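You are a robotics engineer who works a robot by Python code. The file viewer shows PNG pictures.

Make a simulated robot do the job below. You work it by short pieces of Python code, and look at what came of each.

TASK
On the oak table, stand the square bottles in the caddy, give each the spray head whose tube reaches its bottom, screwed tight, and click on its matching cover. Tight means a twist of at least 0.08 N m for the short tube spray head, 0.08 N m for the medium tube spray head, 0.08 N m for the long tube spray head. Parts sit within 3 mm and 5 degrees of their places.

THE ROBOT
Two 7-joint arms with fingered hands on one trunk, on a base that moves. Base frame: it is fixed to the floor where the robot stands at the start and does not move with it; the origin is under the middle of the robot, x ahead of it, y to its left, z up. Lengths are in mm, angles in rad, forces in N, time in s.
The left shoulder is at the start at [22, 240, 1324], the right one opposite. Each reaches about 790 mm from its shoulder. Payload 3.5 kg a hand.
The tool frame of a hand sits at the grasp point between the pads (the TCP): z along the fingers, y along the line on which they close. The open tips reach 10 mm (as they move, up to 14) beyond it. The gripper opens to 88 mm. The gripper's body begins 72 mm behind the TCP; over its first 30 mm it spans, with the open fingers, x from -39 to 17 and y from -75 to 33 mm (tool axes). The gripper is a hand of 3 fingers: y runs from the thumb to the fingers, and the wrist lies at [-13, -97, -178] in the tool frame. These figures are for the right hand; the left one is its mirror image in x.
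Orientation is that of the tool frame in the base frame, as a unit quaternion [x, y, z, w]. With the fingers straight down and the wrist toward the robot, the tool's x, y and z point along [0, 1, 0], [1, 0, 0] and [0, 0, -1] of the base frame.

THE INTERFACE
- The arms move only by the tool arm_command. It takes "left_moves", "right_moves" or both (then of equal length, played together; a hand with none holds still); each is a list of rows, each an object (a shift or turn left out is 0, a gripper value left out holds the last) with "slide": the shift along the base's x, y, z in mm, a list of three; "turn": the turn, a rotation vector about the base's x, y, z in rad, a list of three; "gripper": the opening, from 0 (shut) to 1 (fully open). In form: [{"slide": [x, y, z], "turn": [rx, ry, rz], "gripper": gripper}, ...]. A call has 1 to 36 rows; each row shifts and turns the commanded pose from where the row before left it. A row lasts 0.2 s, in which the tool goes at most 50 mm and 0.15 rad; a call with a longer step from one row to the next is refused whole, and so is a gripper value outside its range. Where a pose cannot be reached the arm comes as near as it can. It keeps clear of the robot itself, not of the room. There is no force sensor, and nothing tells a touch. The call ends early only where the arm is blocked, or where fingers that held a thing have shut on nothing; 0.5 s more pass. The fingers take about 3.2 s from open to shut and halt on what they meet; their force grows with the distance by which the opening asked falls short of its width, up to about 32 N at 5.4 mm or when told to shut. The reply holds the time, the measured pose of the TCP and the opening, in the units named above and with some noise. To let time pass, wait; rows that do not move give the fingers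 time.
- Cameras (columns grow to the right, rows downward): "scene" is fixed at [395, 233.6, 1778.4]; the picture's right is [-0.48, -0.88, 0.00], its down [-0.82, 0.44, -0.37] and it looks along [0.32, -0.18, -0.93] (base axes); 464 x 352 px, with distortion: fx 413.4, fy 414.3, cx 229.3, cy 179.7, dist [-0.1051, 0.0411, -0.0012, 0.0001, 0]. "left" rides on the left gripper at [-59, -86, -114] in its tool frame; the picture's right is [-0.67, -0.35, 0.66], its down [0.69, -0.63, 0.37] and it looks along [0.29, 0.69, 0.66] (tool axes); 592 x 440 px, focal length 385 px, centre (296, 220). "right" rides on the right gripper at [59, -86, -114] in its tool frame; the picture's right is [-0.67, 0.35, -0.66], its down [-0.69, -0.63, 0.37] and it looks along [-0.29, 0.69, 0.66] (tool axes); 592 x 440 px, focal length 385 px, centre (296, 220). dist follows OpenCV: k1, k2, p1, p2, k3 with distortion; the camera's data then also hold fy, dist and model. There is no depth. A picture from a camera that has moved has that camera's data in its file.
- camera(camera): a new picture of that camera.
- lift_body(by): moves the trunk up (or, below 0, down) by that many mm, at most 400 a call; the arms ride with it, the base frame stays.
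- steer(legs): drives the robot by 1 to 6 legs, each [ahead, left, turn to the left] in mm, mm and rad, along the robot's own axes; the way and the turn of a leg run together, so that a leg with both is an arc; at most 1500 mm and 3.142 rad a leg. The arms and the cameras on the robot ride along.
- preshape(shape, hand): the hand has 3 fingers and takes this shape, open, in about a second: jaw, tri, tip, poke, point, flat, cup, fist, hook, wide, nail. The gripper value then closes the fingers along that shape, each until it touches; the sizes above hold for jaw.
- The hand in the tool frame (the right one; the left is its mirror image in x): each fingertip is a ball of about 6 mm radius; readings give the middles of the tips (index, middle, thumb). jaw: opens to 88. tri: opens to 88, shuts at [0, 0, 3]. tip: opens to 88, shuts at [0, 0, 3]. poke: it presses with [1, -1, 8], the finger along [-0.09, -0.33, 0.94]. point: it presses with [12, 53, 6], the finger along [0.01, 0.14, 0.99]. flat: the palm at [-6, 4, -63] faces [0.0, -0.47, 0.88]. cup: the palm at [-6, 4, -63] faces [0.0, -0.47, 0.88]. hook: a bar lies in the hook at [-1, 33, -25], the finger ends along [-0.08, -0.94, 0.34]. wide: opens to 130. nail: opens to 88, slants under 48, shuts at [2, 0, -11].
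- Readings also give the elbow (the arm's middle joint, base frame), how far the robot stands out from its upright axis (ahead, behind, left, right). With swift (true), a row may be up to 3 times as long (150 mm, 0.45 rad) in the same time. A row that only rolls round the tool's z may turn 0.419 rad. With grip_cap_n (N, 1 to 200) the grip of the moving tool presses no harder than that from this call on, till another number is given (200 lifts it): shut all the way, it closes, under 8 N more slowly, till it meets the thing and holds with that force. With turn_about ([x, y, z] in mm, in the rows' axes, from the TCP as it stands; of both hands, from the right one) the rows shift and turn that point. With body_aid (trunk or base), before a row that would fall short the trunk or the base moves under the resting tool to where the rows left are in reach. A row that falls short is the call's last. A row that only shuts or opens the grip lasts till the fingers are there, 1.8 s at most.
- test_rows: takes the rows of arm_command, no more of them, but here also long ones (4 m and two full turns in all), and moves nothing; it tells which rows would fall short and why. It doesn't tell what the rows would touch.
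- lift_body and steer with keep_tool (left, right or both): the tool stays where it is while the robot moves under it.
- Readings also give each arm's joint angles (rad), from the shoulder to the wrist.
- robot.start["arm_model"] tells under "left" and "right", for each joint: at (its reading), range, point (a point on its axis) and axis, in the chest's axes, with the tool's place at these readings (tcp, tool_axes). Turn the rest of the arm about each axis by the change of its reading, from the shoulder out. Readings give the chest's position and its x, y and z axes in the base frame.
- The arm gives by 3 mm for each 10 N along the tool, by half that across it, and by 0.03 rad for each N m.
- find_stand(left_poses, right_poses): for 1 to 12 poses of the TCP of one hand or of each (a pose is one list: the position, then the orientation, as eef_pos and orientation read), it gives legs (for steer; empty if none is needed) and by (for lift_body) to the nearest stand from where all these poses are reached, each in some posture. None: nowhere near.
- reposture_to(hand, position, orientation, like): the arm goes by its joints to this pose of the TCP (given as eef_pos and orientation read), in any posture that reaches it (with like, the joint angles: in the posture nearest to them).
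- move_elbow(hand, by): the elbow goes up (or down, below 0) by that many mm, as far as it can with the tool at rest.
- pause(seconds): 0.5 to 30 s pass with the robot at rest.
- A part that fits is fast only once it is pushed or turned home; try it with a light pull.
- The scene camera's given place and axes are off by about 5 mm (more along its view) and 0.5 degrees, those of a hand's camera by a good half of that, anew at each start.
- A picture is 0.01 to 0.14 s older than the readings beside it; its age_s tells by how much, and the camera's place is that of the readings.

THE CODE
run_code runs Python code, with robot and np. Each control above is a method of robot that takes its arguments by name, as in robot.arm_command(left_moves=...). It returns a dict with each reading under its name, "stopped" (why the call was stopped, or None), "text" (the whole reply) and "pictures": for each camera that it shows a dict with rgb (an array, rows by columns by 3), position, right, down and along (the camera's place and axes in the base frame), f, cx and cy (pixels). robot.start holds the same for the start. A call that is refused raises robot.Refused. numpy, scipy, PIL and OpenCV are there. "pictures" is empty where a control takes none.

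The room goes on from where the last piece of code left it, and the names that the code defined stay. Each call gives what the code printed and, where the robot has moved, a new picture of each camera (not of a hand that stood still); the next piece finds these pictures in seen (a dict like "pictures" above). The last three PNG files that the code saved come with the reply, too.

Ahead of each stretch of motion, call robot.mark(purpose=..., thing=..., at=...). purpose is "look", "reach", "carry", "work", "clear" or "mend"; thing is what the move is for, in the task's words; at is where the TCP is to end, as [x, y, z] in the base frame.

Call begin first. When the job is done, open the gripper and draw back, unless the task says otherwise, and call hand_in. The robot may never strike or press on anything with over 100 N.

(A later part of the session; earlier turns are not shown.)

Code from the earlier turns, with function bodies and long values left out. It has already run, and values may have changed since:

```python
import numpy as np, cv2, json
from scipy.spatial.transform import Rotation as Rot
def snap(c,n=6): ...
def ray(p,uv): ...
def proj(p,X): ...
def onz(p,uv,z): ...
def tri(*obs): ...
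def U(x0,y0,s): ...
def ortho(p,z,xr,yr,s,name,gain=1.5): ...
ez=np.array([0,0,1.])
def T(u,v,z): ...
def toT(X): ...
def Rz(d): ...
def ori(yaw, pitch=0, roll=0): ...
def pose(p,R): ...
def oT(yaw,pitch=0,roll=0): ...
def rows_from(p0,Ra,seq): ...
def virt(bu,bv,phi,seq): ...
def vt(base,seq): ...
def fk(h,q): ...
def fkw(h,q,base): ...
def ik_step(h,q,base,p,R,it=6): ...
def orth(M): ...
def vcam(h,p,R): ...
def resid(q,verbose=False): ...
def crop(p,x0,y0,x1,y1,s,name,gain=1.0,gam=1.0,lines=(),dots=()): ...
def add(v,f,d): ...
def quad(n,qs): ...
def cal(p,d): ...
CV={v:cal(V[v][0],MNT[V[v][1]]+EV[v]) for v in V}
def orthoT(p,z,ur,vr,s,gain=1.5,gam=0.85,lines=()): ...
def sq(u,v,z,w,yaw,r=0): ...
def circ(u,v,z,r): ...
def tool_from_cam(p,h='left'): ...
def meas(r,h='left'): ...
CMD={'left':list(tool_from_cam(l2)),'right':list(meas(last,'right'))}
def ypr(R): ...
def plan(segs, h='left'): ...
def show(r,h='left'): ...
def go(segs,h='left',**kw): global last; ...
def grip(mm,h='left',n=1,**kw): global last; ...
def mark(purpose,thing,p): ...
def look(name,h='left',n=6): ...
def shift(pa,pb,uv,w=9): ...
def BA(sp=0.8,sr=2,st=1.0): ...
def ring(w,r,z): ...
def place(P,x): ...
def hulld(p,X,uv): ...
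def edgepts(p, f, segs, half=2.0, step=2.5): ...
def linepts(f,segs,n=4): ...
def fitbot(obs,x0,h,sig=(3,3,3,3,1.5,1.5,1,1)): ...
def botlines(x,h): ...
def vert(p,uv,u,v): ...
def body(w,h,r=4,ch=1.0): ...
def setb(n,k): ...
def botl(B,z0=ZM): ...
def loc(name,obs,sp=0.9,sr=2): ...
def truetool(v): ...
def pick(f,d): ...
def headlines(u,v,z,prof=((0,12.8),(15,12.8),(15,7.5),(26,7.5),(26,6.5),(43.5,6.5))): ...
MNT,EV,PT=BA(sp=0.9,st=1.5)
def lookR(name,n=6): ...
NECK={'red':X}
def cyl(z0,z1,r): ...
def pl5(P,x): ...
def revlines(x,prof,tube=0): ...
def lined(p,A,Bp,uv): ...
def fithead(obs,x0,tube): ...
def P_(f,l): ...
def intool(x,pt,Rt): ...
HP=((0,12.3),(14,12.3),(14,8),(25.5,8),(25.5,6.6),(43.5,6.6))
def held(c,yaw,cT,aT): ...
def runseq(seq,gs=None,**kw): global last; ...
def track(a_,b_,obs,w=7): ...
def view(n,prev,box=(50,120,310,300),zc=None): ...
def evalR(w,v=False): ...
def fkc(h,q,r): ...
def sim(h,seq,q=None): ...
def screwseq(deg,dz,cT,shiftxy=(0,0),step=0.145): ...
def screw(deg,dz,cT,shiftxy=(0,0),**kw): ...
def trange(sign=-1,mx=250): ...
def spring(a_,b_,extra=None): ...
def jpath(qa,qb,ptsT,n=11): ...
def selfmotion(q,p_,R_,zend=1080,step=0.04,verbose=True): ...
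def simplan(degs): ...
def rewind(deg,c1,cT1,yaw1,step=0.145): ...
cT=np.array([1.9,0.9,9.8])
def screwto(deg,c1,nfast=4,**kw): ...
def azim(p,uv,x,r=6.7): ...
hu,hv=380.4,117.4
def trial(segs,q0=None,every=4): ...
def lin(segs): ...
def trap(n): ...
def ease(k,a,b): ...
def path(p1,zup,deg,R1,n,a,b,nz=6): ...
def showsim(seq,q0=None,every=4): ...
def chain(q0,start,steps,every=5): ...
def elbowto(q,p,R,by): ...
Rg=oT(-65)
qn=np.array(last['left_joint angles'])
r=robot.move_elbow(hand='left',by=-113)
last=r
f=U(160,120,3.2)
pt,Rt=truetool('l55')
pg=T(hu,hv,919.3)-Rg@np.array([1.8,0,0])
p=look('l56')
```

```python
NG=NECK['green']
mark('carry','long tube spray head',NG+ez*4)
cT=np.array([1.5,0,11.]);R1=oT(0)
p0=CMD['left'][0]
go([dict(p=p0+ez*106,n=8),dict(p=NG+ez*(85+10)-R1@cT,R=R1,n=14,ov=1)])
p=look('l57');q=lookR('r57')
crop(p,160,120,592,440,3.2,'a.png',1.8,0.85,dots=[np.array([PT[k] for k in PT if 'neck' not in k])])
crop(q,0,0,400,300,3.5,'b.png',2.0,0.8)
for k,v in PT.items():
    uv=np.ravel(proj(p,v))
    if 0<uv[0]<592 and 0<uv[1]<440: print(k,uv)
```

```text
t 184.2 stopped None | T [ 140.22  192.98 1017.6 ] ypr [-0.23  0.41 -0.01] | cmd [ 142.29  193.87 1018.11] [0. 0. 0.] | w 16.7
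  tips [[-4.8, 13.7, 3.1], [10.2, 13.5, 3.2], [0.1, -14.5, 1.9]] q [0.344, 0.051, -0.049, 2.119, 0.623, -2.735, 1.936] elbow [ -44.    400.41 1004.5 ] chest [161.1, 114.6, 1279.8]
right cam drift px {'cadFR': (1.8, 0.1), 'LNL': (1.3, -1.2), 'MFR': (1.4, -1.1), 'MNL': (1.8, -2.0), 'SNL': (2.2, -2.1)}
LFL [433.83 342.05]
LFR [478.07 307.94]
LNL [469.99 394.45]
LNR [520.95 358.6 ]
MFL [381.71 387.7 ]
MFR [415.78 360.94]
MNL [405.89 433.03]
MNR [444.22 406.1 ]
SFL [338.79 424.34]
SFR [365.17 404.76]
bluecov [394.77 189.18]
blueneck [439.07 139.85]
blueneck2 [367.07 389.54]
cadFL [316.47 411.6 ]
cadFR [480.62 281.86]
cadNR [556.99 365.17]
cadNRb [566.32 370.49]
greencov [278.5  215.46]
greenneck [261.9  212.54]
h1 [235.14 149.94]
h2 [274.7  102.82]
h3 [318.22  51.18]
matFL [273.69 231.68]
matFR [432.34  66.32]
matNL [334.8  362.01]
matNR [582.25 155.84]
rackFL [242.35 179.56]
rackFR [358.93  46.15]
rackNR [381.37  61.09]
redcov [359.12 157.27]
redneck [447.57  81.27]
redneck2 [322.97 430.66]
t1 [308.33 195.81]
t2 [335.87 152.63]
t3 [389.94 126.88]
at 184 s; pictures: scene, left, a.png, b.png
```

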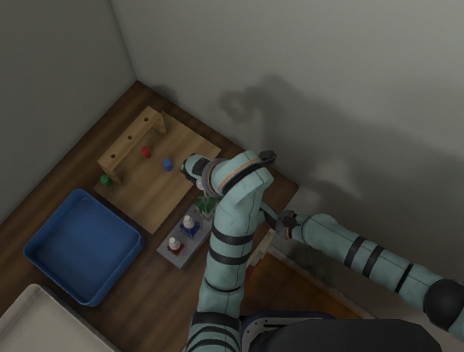

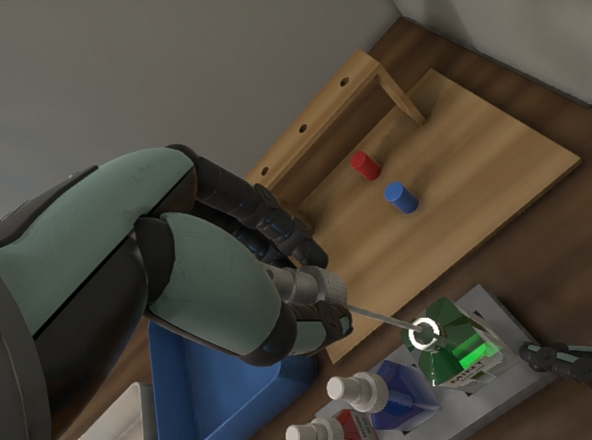

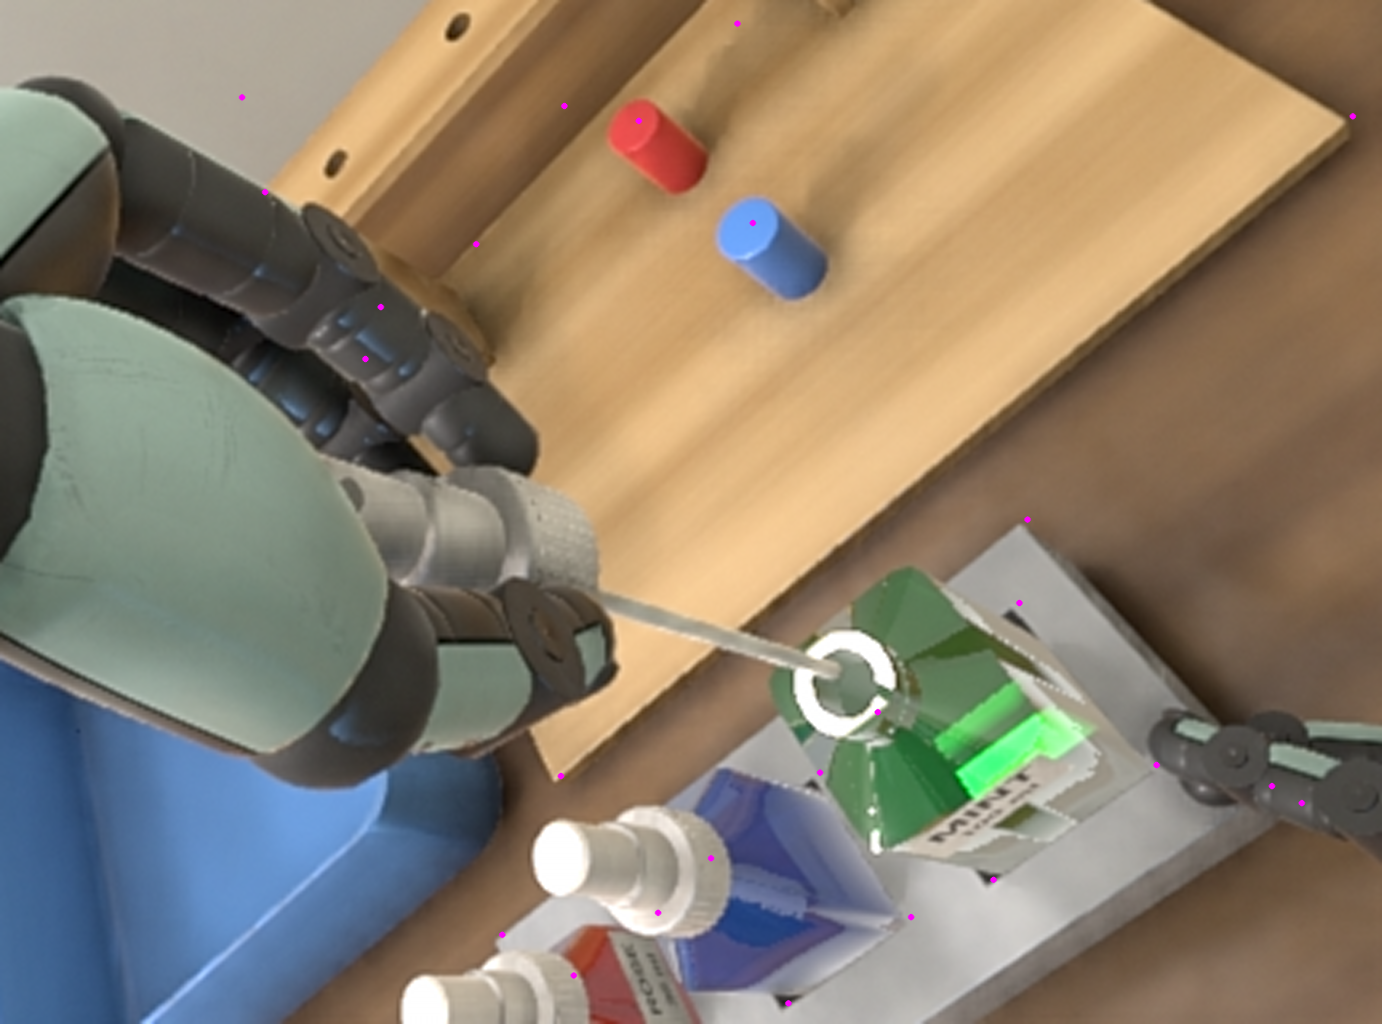

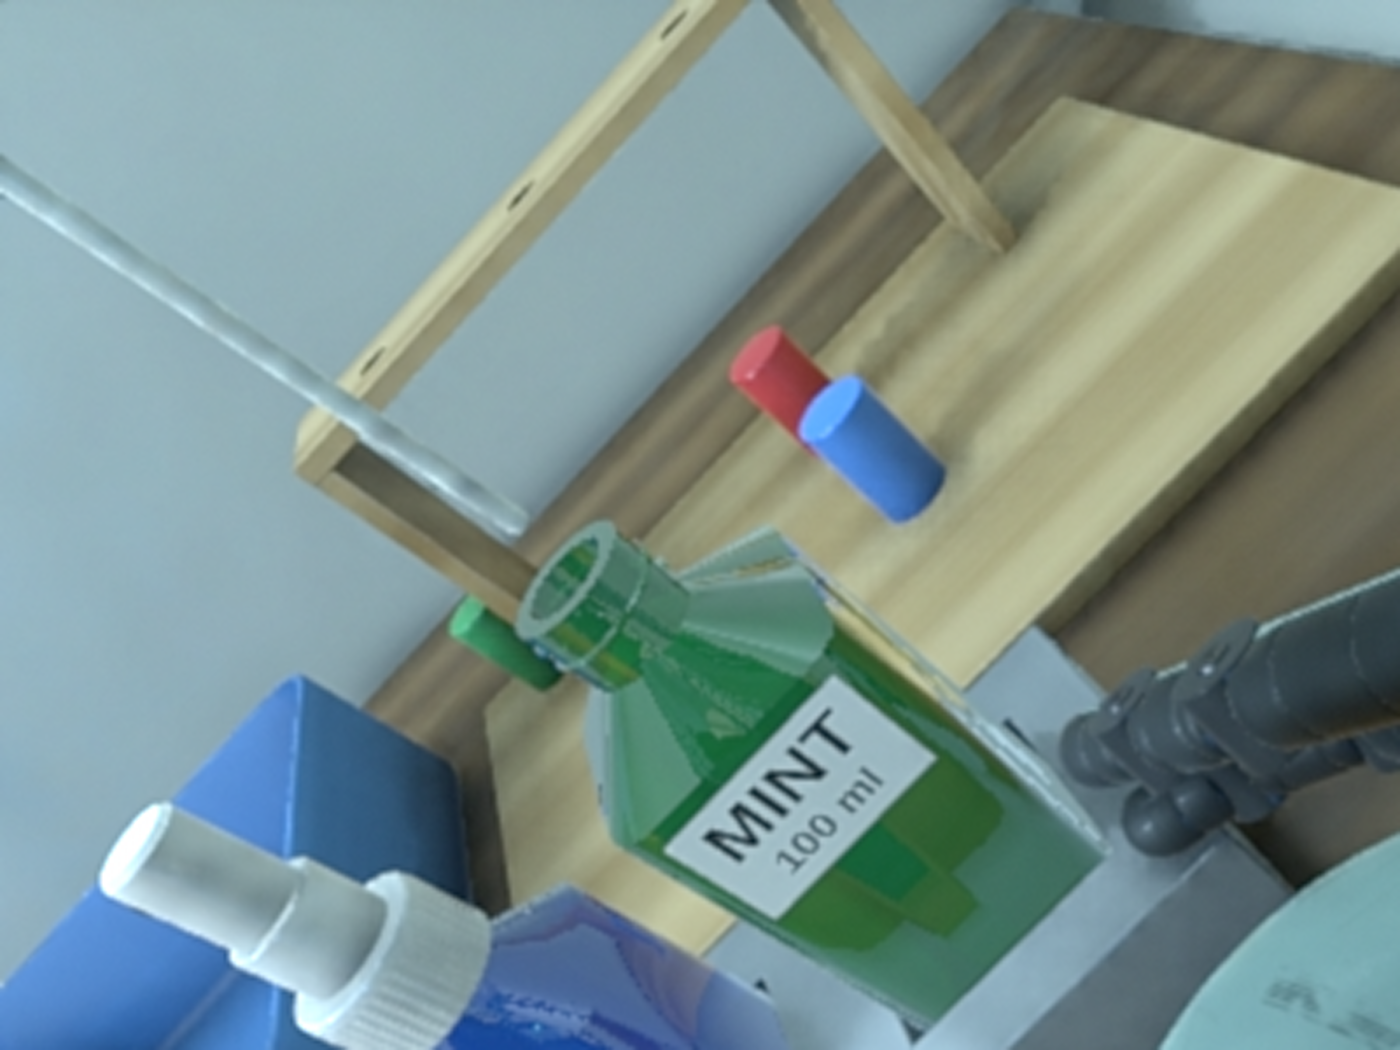

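```python
f=U(160,120,3.2);g=U(0,0,3.5)
p=loc('l57',pick(f,{'matNR':(1349,123),'matNL':(557,781),'cadFR':(1022,525),'cadFL':(497,942),'LFR':(1014,608),'LNL':(988,886),'MNL':(783,1009),'bluecov':(749,229),'redcov':(634,127)}),sp=1.5,sr=4)
q=CV['r57']
obs=[('collar',p,[f(*a) for a in[(485,466),(530,478),(570,497),(595,535),(600,570)]]),
('act',p,[f(*a) for a in[(345,461),(390,472)]]),
('tube',p,[f(*a) for a in[(620,604),(700,629),(780,654)]]),('tip',p,f(833,671)),
('tube',q,[g(*a) for a in[(10,181),(150,276),(300,378),(450,479)]]),('tip',q,g(517,524))]
x=fithead(obs,[142.3,195.4,1007],85)
pt,Rt=truetool('l57');cT,aT=intool(x,pt,Rt);print(toT(pt),ypr(Rt),cT,np.degrees(aT[:2]),'tip',toT(np.ravel(pl5([0,0,-x[7]],x))))
print('neck',toT(onz(p,f(845,683),912.1)),toT(onz(q,g(567,579),912.1)))
```

```text
l57 loc [ 0.88 -0.2  -0.19  3.79  0.5  -1.32] rms 0.24
head u v z tu tv rc ra L [ 140.84  197.46 1006.47   -2.63   -0.51   11.76    6.57   85.17] sd [0.36 0.19 0.52 0.19 0.3  0.15 0.14 0.52] rms 0.37
[ 139.43  193.64 1019.08] [-0.32  0.35 -0.17] [ 3.86  1.31 12.61] [-2.46  0.17] tip [141.59 193.55 921.39]
neck [142.43 195.68 912.1 ] [142.38 195.54 912.1 ]
at 184 s; pictures: none, as the robot has not moved
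```

```python
CMD['left']=[pt,Rt]
NG=T(142.4,195.5,912.1)
c0=pt+Rt@cT;n=11;seq=[]
R0l=held(c0,0,cT,aT)[1];w0=Rot.from_matrix(R0l@Rt.T).as_rotvec()
for k in range(1,n+1):
    a=ease(k,0,3);b=ease(k,1,n)
    c=c0+(NG-c0)*[1,1,0]*a+ez*(NG[2]+4-c0[2])*b
    R=Rz(25*b)@Rot.from_rotvec(w0*a).as_matrix()@Rt
    seq.append((c-R@cT,R))
runseq(seq)
p=look('l58');q=lookR('r58')
crop(p,160,120,592,440,3.2,'a.png',1.8,0.85,dots=[np.array([PT[k] for k in PT if 'neck' not in k])])
crop(q,40,60,280,260,5.5,'b.png',2.0,0.8,lines=revlines([142.4,195.5,916.1,0,0],(HP[0],HP[-1])))
for k,v in PT.items():
    uv=np.ravel(proj(p,v))
    if 0<uv[0]<592 and 0<uv[1]<440: print(k,uv)
```

```text
t 186.9 stopped None | T [144.73 189.42 927.  ] ypr [25.18 -0.28  2.82] | cmd [143.11 190.97 928.54] [25.   -0.17  2.46] | w 16.6
  tips [[-4.8, 13.7, 3.1], [10.2, 13.5, 3.2], [0.1, -14.5, 1.9]] q [0.332, -0.017, -0.054, 1.763, 0.377, -2.613, 2.302] elbow [ -62.02  398.09 1002.6 ] chest [161.3, 114.6, 1279.8]
right cam drift px {'cadFR': (2.3, -0.1), 'LNL': (1.6, -1.3), 'MFR': (1.8, -1.3), 'MNL': (2.1, -2.0), 'SNL': (2.3, -2.3)}
LFL [383.15 301.74]
LFR [449.02 283.11]
LNL [394.51 375.82]
LNR [468.97 364.32]
MFL [313.7 326.3]
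MFR [356.5  313.98]
MNL [317.34 381.96]
MNR [363.68 374.54]
SFL [264.25 343.02]
SFR [292.96 335.82]
SNL [264.23 385.82]
SNR [294.52 380.56]
bluecov [417.31  93.62]
blueneck [481.02  28.44]
blueneck2 [265.7  335.51]
cadFL [250.6  321.57]
cadFR [467.5  252.02]
cadNL [249.92 417.74]
cadNLb [281.45 415.75]
cadNR [508.18 392.03]
cadNRb [527.1  394.29]
greencov [284.88  93.72]
greenneck [241.58  85.41]
matFL [283.5  112.12]
matNL [290.7  277.51]
rackFL [241.43  36.18]
redcov [394.14  36.51]
redneck2 [226.97 351.24]
t1 [322.79  76.69]
t2 [366.47  23.11]
at 187 s; pictures: scene, left, a.png, b.png
```

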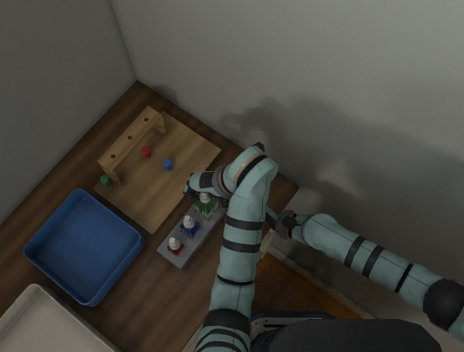

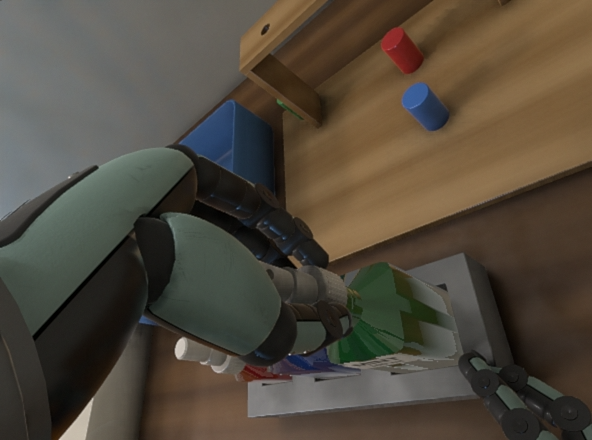

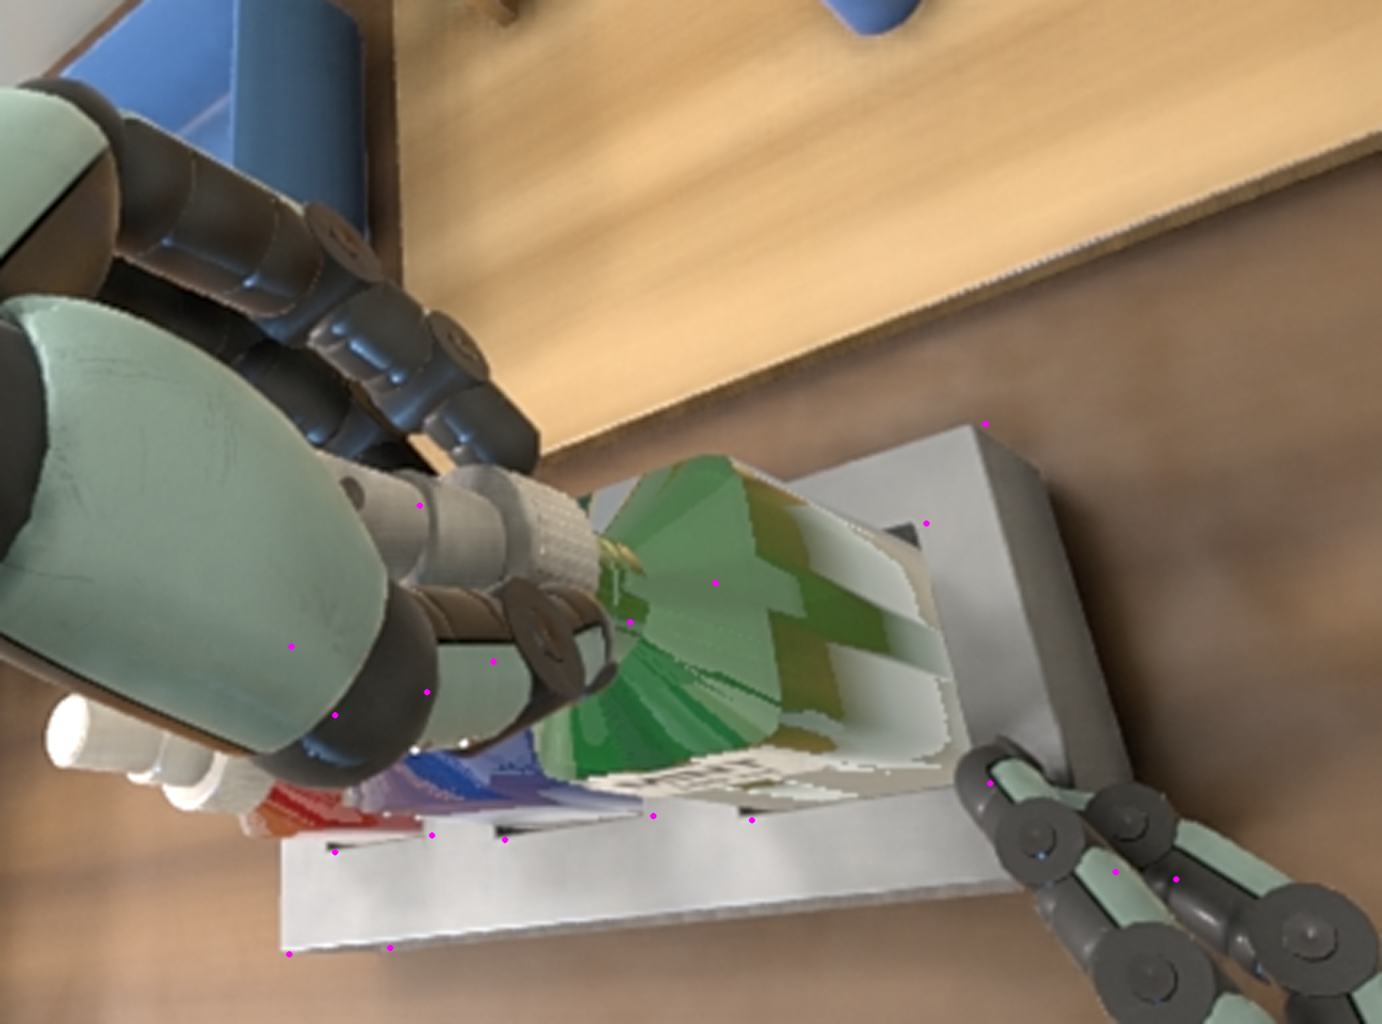

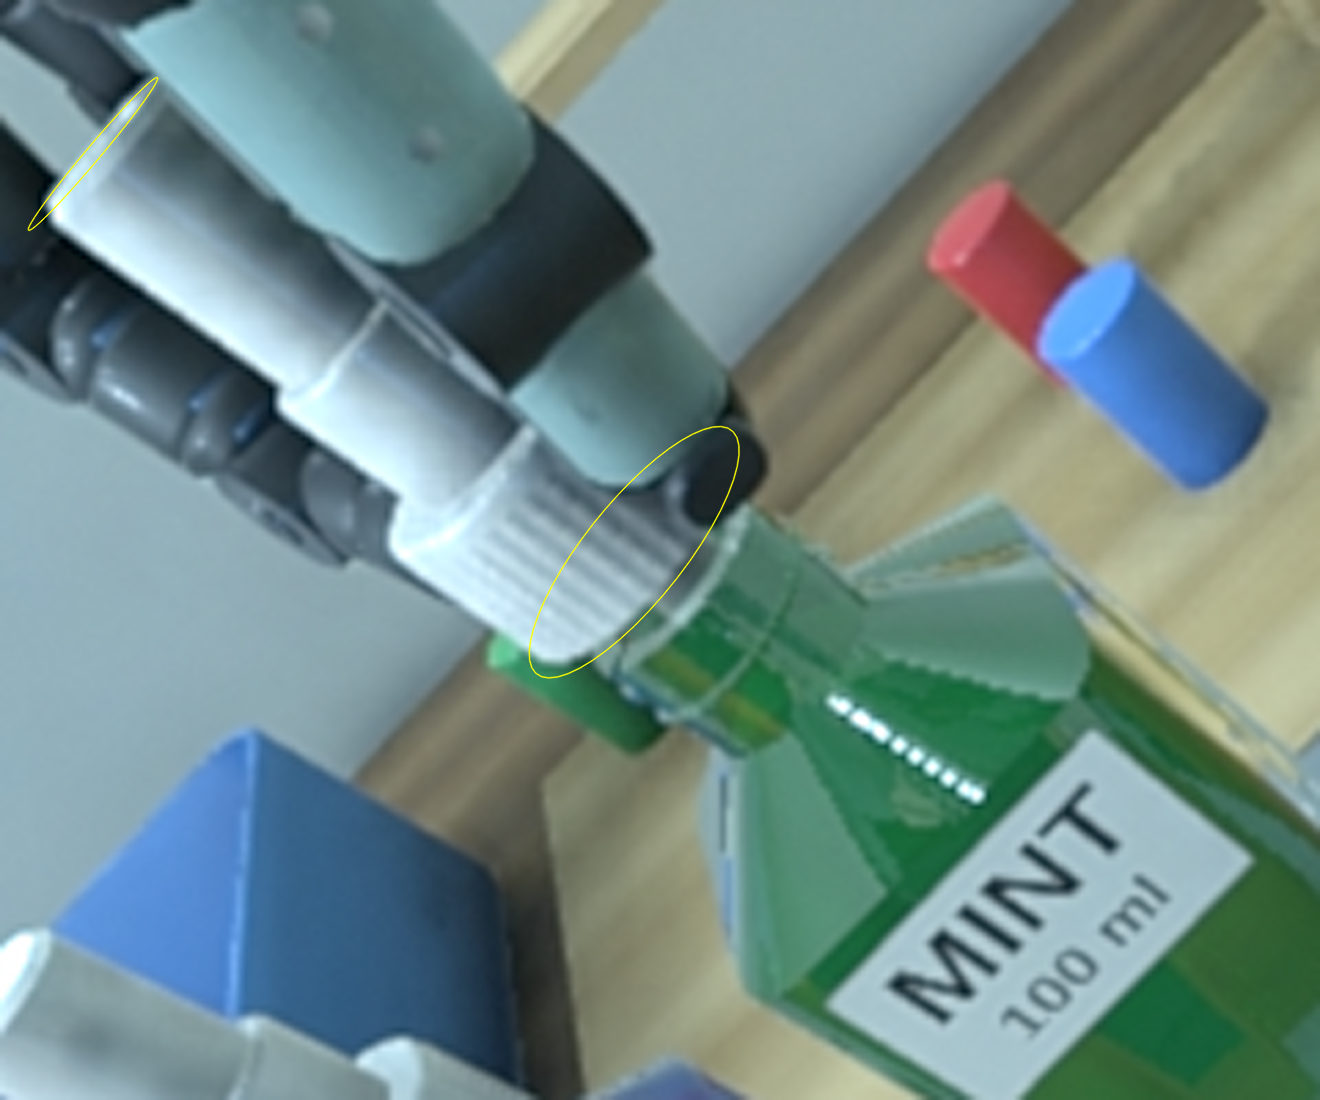

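```python
g=U(40,60,5.5)
p=loc('l58',pick(f,{'cadFR':(973,424),'cadNL':(281,951),'LFR':(913,522),'LNL':(740,817),'MNL':(496,836),'SNL':(326,850)})+[('bluecov',np.array([415.0,94.3])),('redcov',np.array([392.3,37.3]))],sp=1.5,sr=4)
q=CV['r58']
obs=[('collar',p,[f(*a) for a in[(480,464),(530,477),(570,497),(594,535),(600,570)]]),
('act',p,[f(*a) for a in[(345,459),(390,472)]]),
('collar',q,[g(*a) for a in[(391,548),(440,590),(500,634),(555,662),(600,650),(650,612)]]),
('act',q,[g(*a) for a in[(50,215),(120,269),(200,326),(260,368),(90,150)]])]
x=fithead(obs,[142.3,195.4,916],85)
pt,Rt=truetool('l58');c_,a_=intool(x,pt,Rt);print(toT(pt),ypr(Rt),c_,np.degrees(a_[:2]),toT(pt+Rt@cT))
```

```text
l58 loc [ 1.28  0.2  -1.06  0.22  1.16 -2.71] rms 0.17
head u v z tu tv rc ra L [143.77 195.13 915.7    2.25  -2.26  11.97   6.9   85.  ] sd [0.34 0.21 0.16 0.81 1.08 0.11 0.25 0.6 ] rms 0.36
[144.24 190.37 927.52] [25.05 -0.41  2.48] [ 4.    1.67 11.99] [-1.4  3.4] [143.48 194.88 915.08]
at 187 s; pictures: none, as the robot has not moved
```

```python
cT=np.array([3.9,1.45,12.2]);CMD['left']=[pt,CMD['left'][1]];R=CMD['left'][1]
c0=pt+R@cT
go([dict(p=pt+(NG-c0)*[1,1,0],n=2),dict(p=NG-ez*7.5-R@cT,n=5,ov=2)])
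p,q=view(59,'l58',box=(40,60,295,280),zc=(142.4,195.5,906))
simplan([-177,-178,220,-205])
```

```text
t 188.2 stopped None | T [143.63 190.6  916.6 ] ypr [24.92 -0.29  2.82] | cmd [142.99 190.9  916.63] [25.   -0.17  2.46] | w 16.7
  tips [[-4.8, 13.7, 3.1], [10.2, 13.5, 3.2], [0.1, -14.5, 1.9]] q [0.319, 0.009, -0.086, 1.744, 0.401, -2.595, 2.337] elbow [ -58.38  399.24 1000.7 ] chest [161.3, 114.6, 1280.0]
right cam drift px {'cadFR': (1.9, 0.2), 'LNL': (1.3, -1.0), 'MFR': (1.3, -1.1), 'MNL': (1.5, -1.8), 'SNL': (1.9, -2.0)}
  to -152 [ 0.58  1.06 -0.77  1.52  2.22 -1.39 -1.04] elbow [ 162.  512. 1162.] max q6 -0.85 max q5 2.22 max step 0.25
  to -330 [ 0.64  0.68 -0.82  1.72  2.   -3.13 -2.5 ] elbow [ 117.  428. 1098.] max q6 -1.45 max q5 2.51 max step 0.12
  to -110 [ 0.47  1.22 -0.83  1.83  1.61 -0.78 -0.25] elbow [ 164.  560. 1185.] max q6 -0.78 max q5 2.51 max step 0.21
  to -315 [ 0.81  0.74 -1.01  1.61  2.08 -2.87 -2.38] elbow [ 136.  404. 1136.] max q6 -0.81 max q5 2.51 max step 0.22
at 188 s; pictures: scene, left, a.png, b.png
```

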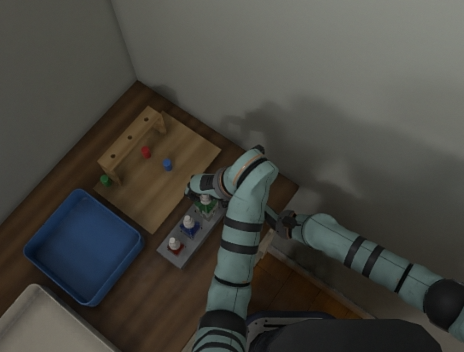

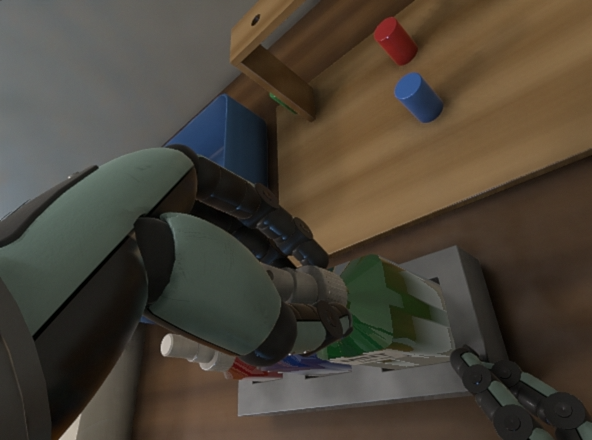

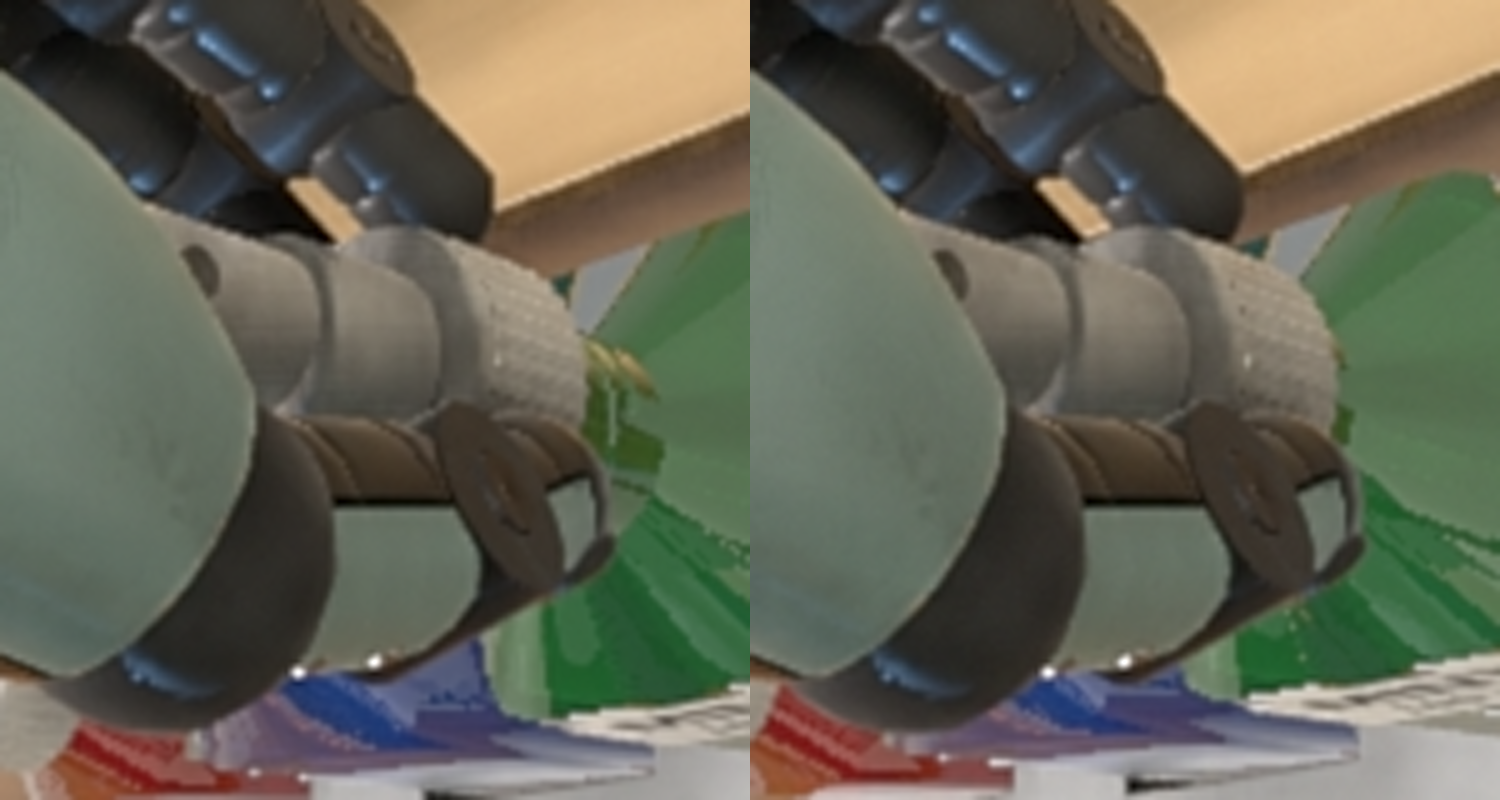

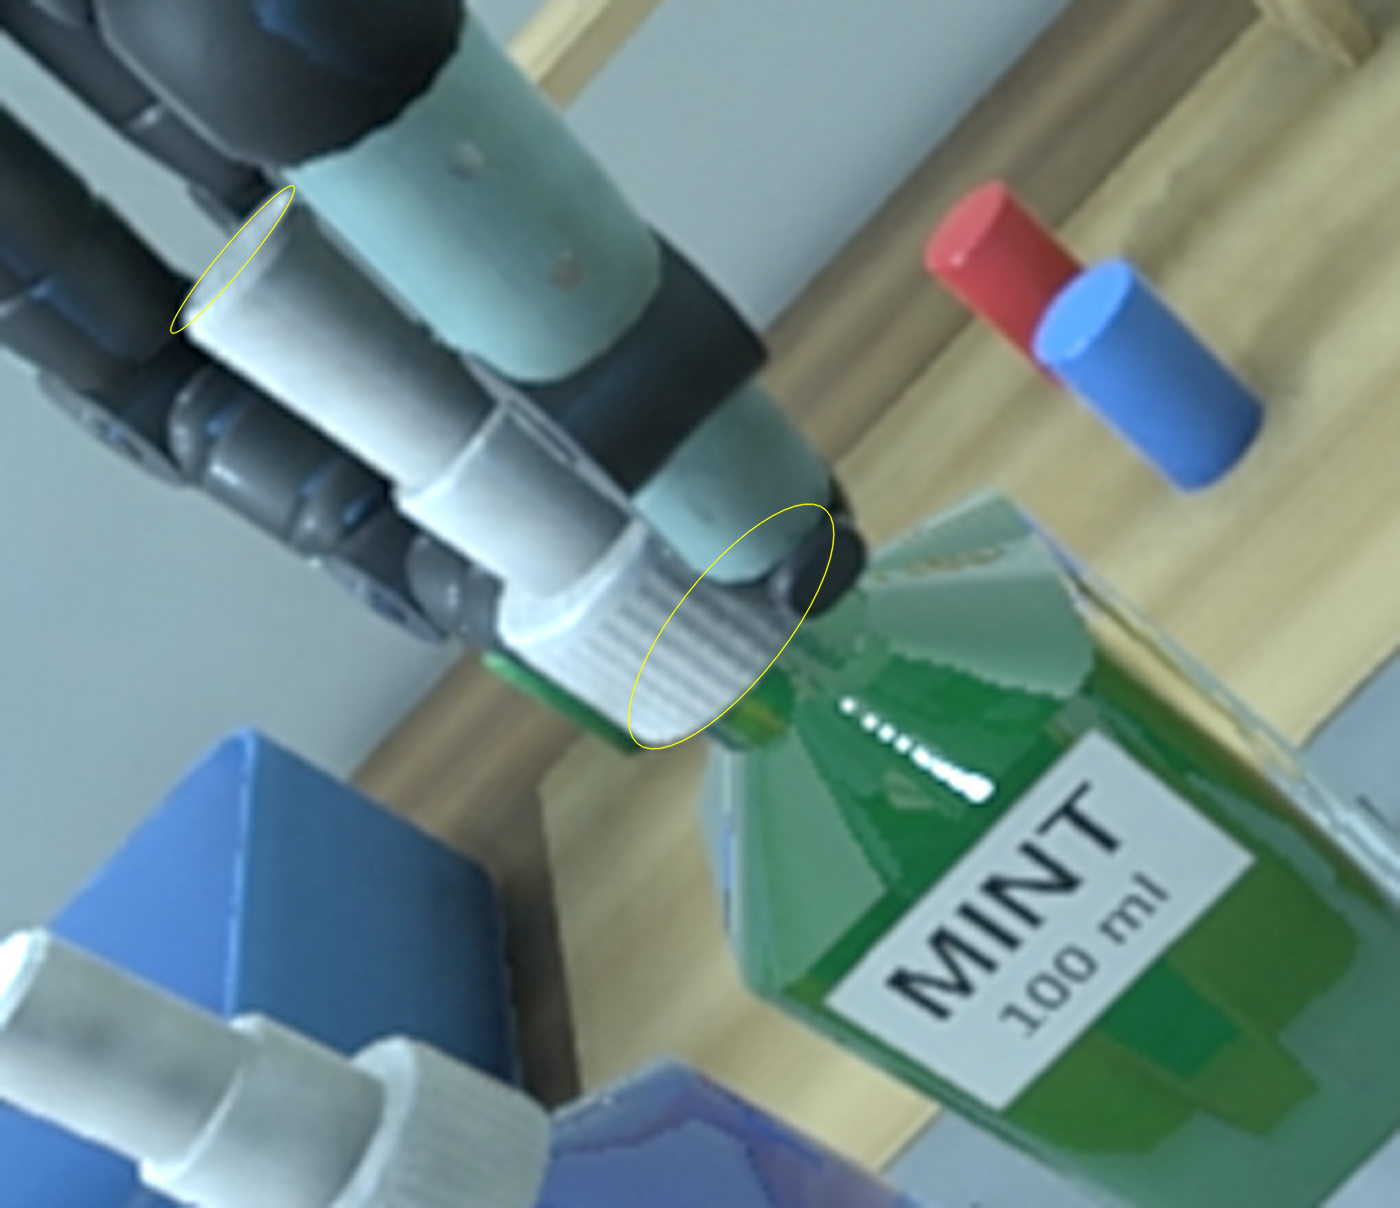

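```python
mark('work','long tube spray head',NG+ez*1)
seq=screwseq(-177,-0.9,cT)
seq=[(p_-ez*1.0*min(1,(i+1)/3),R_) for i,(p_,R_) in enumerate(seq)]
runseq(seq)
p,q=view(60,'l59',box=(40,60,295,280),zc=(142.4,195.5,905))
print(robot.test_rows(left_moves=rows_from(*CMD['left'],screwseq(-178,-1.2,cT)))['text'][:300])
```

```text
t 193.2 stopped None | T [142.16 198.26 915.3 ] ypr [-151.92   -0.32    2.79] | cmd [141.57 200.07 914.73] [-152.     -0.17    2.46] | w 16.8
  tips [[-4.8, 13.7, 3.1], [10.2, 13.5, 3.2], [0.1, -14.5, 1.9]] q [0.553, 1.052, -0.73, 1.546, 2.183, -1.4, -1.019] elbow [ 161.31  512.3  1155.3 ] chest [161.6, 115.1, 1279.6]
right cam drift px {'cadFR': (1.1, 0.4), 'LNL': (0.8, 0.3), 'MFR': (1.0, -1.0), 'MNL': (1.0, -0.9), 'SNL': (1.1, -0.9)}
every row is in reach
left fingertips at the last pose, as now bent (base frame): [[695.0, 143.0, 909.0], [683.0, 152.0, 910.0], [675.0, 122.0, 911.0]]
at 193 s; pictures: scene, left, a.png, b.png
```

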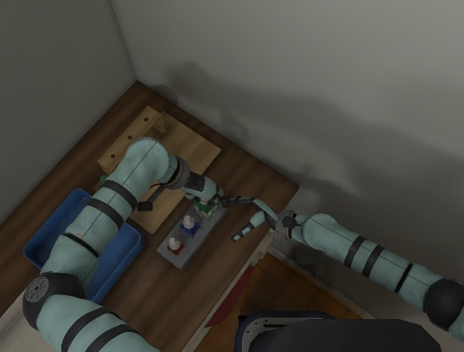

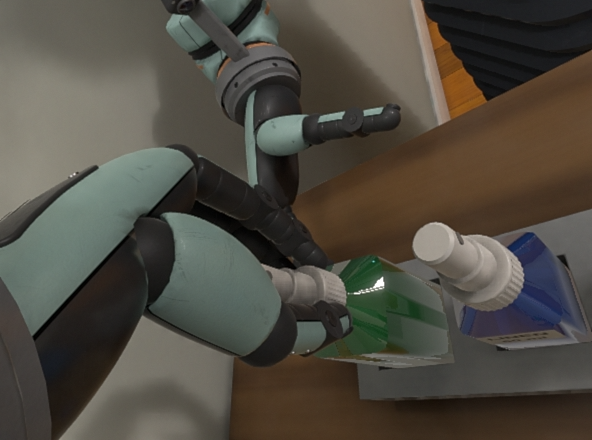

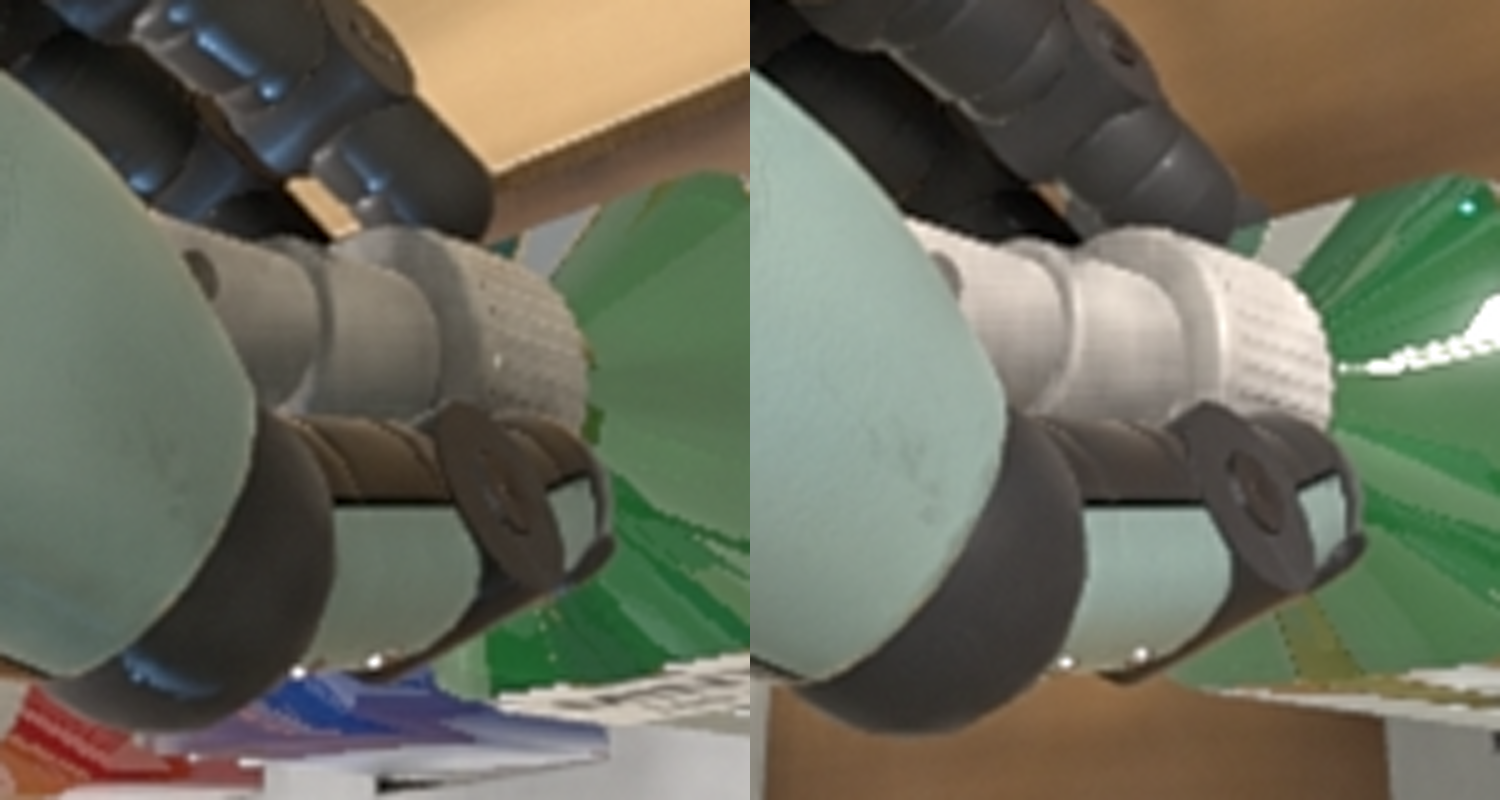

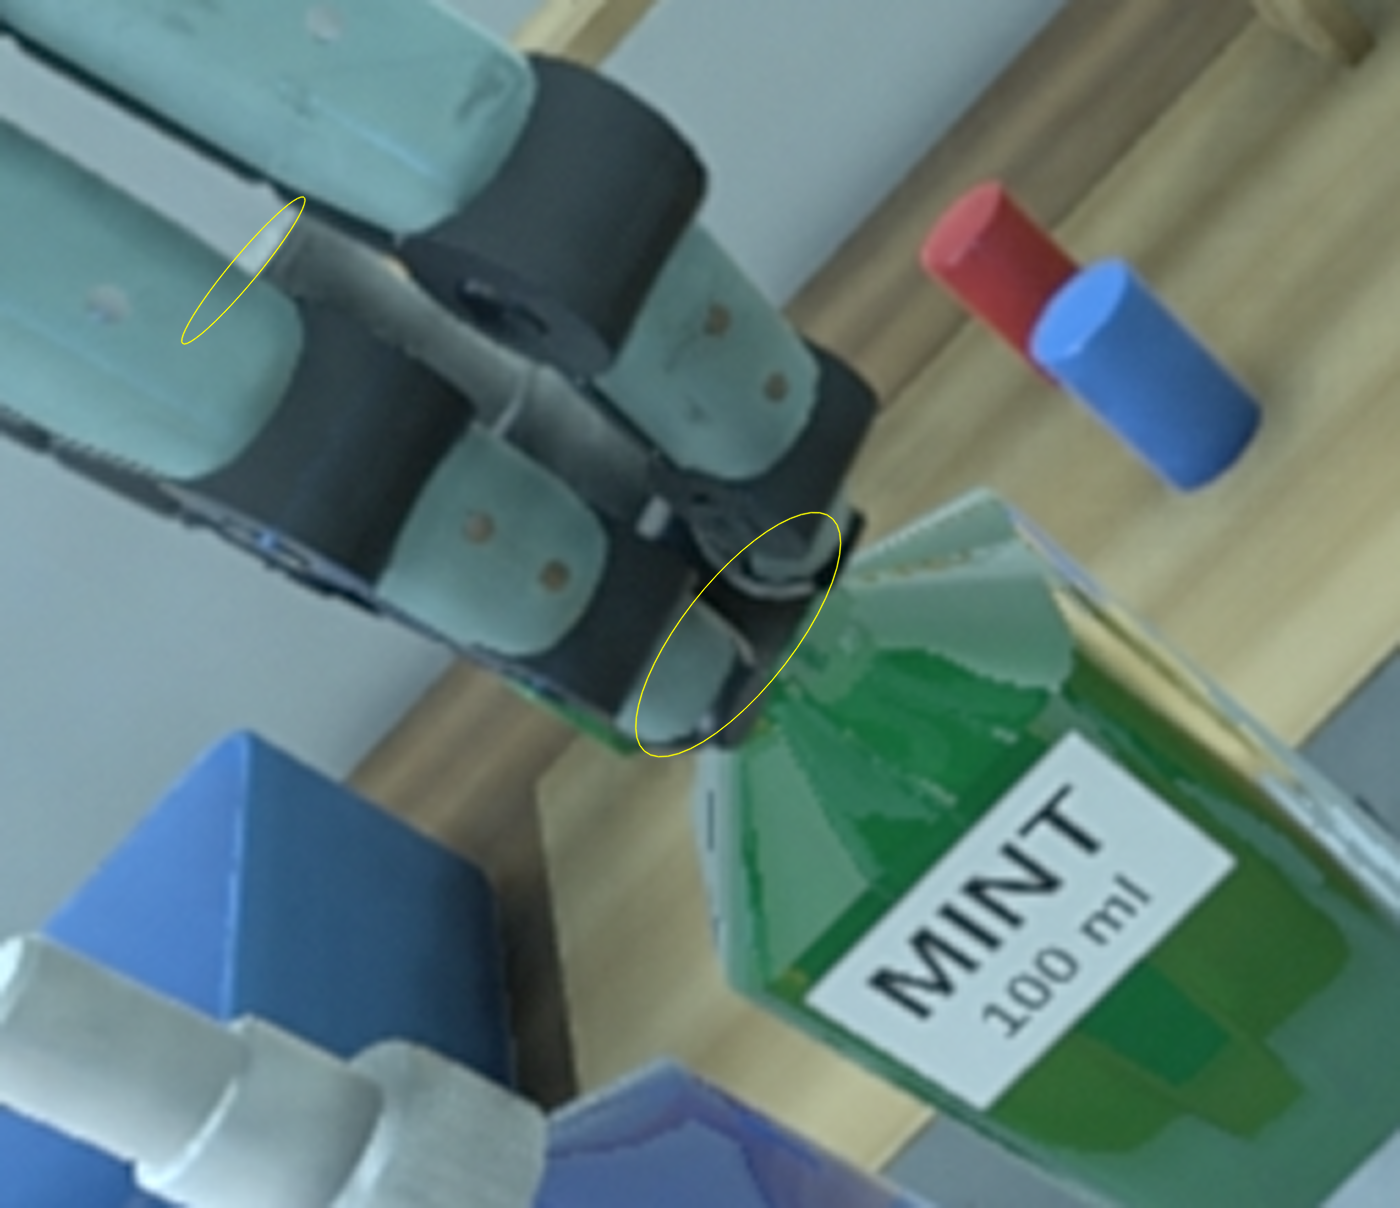

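```python
screw(-178,-1.2,cT)
p,q=view(61,'l60',box=(40,60,295,280),zc=(142.4,195.5,903.2))
```

```text
t 198.3 stopped None | T [142.64 191.07 912.4 ] ypr [29.89 -0.38  3.12] | cmd [143.39 190.96 913.53] [30.   -0.17  2.46] | w 16.2
  tips [[-4.8, 13.7, 3.1], [10.2, 13.5, 3.2], [0.8, -14.8, 2.8]] q [0.878, 0.831, -1.175, 1.733, 1.777, -2.512, -2.8] elbow [ 153.28  411.79 1160.  ] chest [163.7, 113.3, 1280.5]
right cam drift px {'cadFR': (0.9, 0.2), 'LNL': (0.6, -0.5), 'MFR': (0.8, -0.8), 'MNL': (0.8, -1.2), 'SNL': (1.1, -1.3)}
at 198 s; pictures: scene, left, a.png, b.png
```

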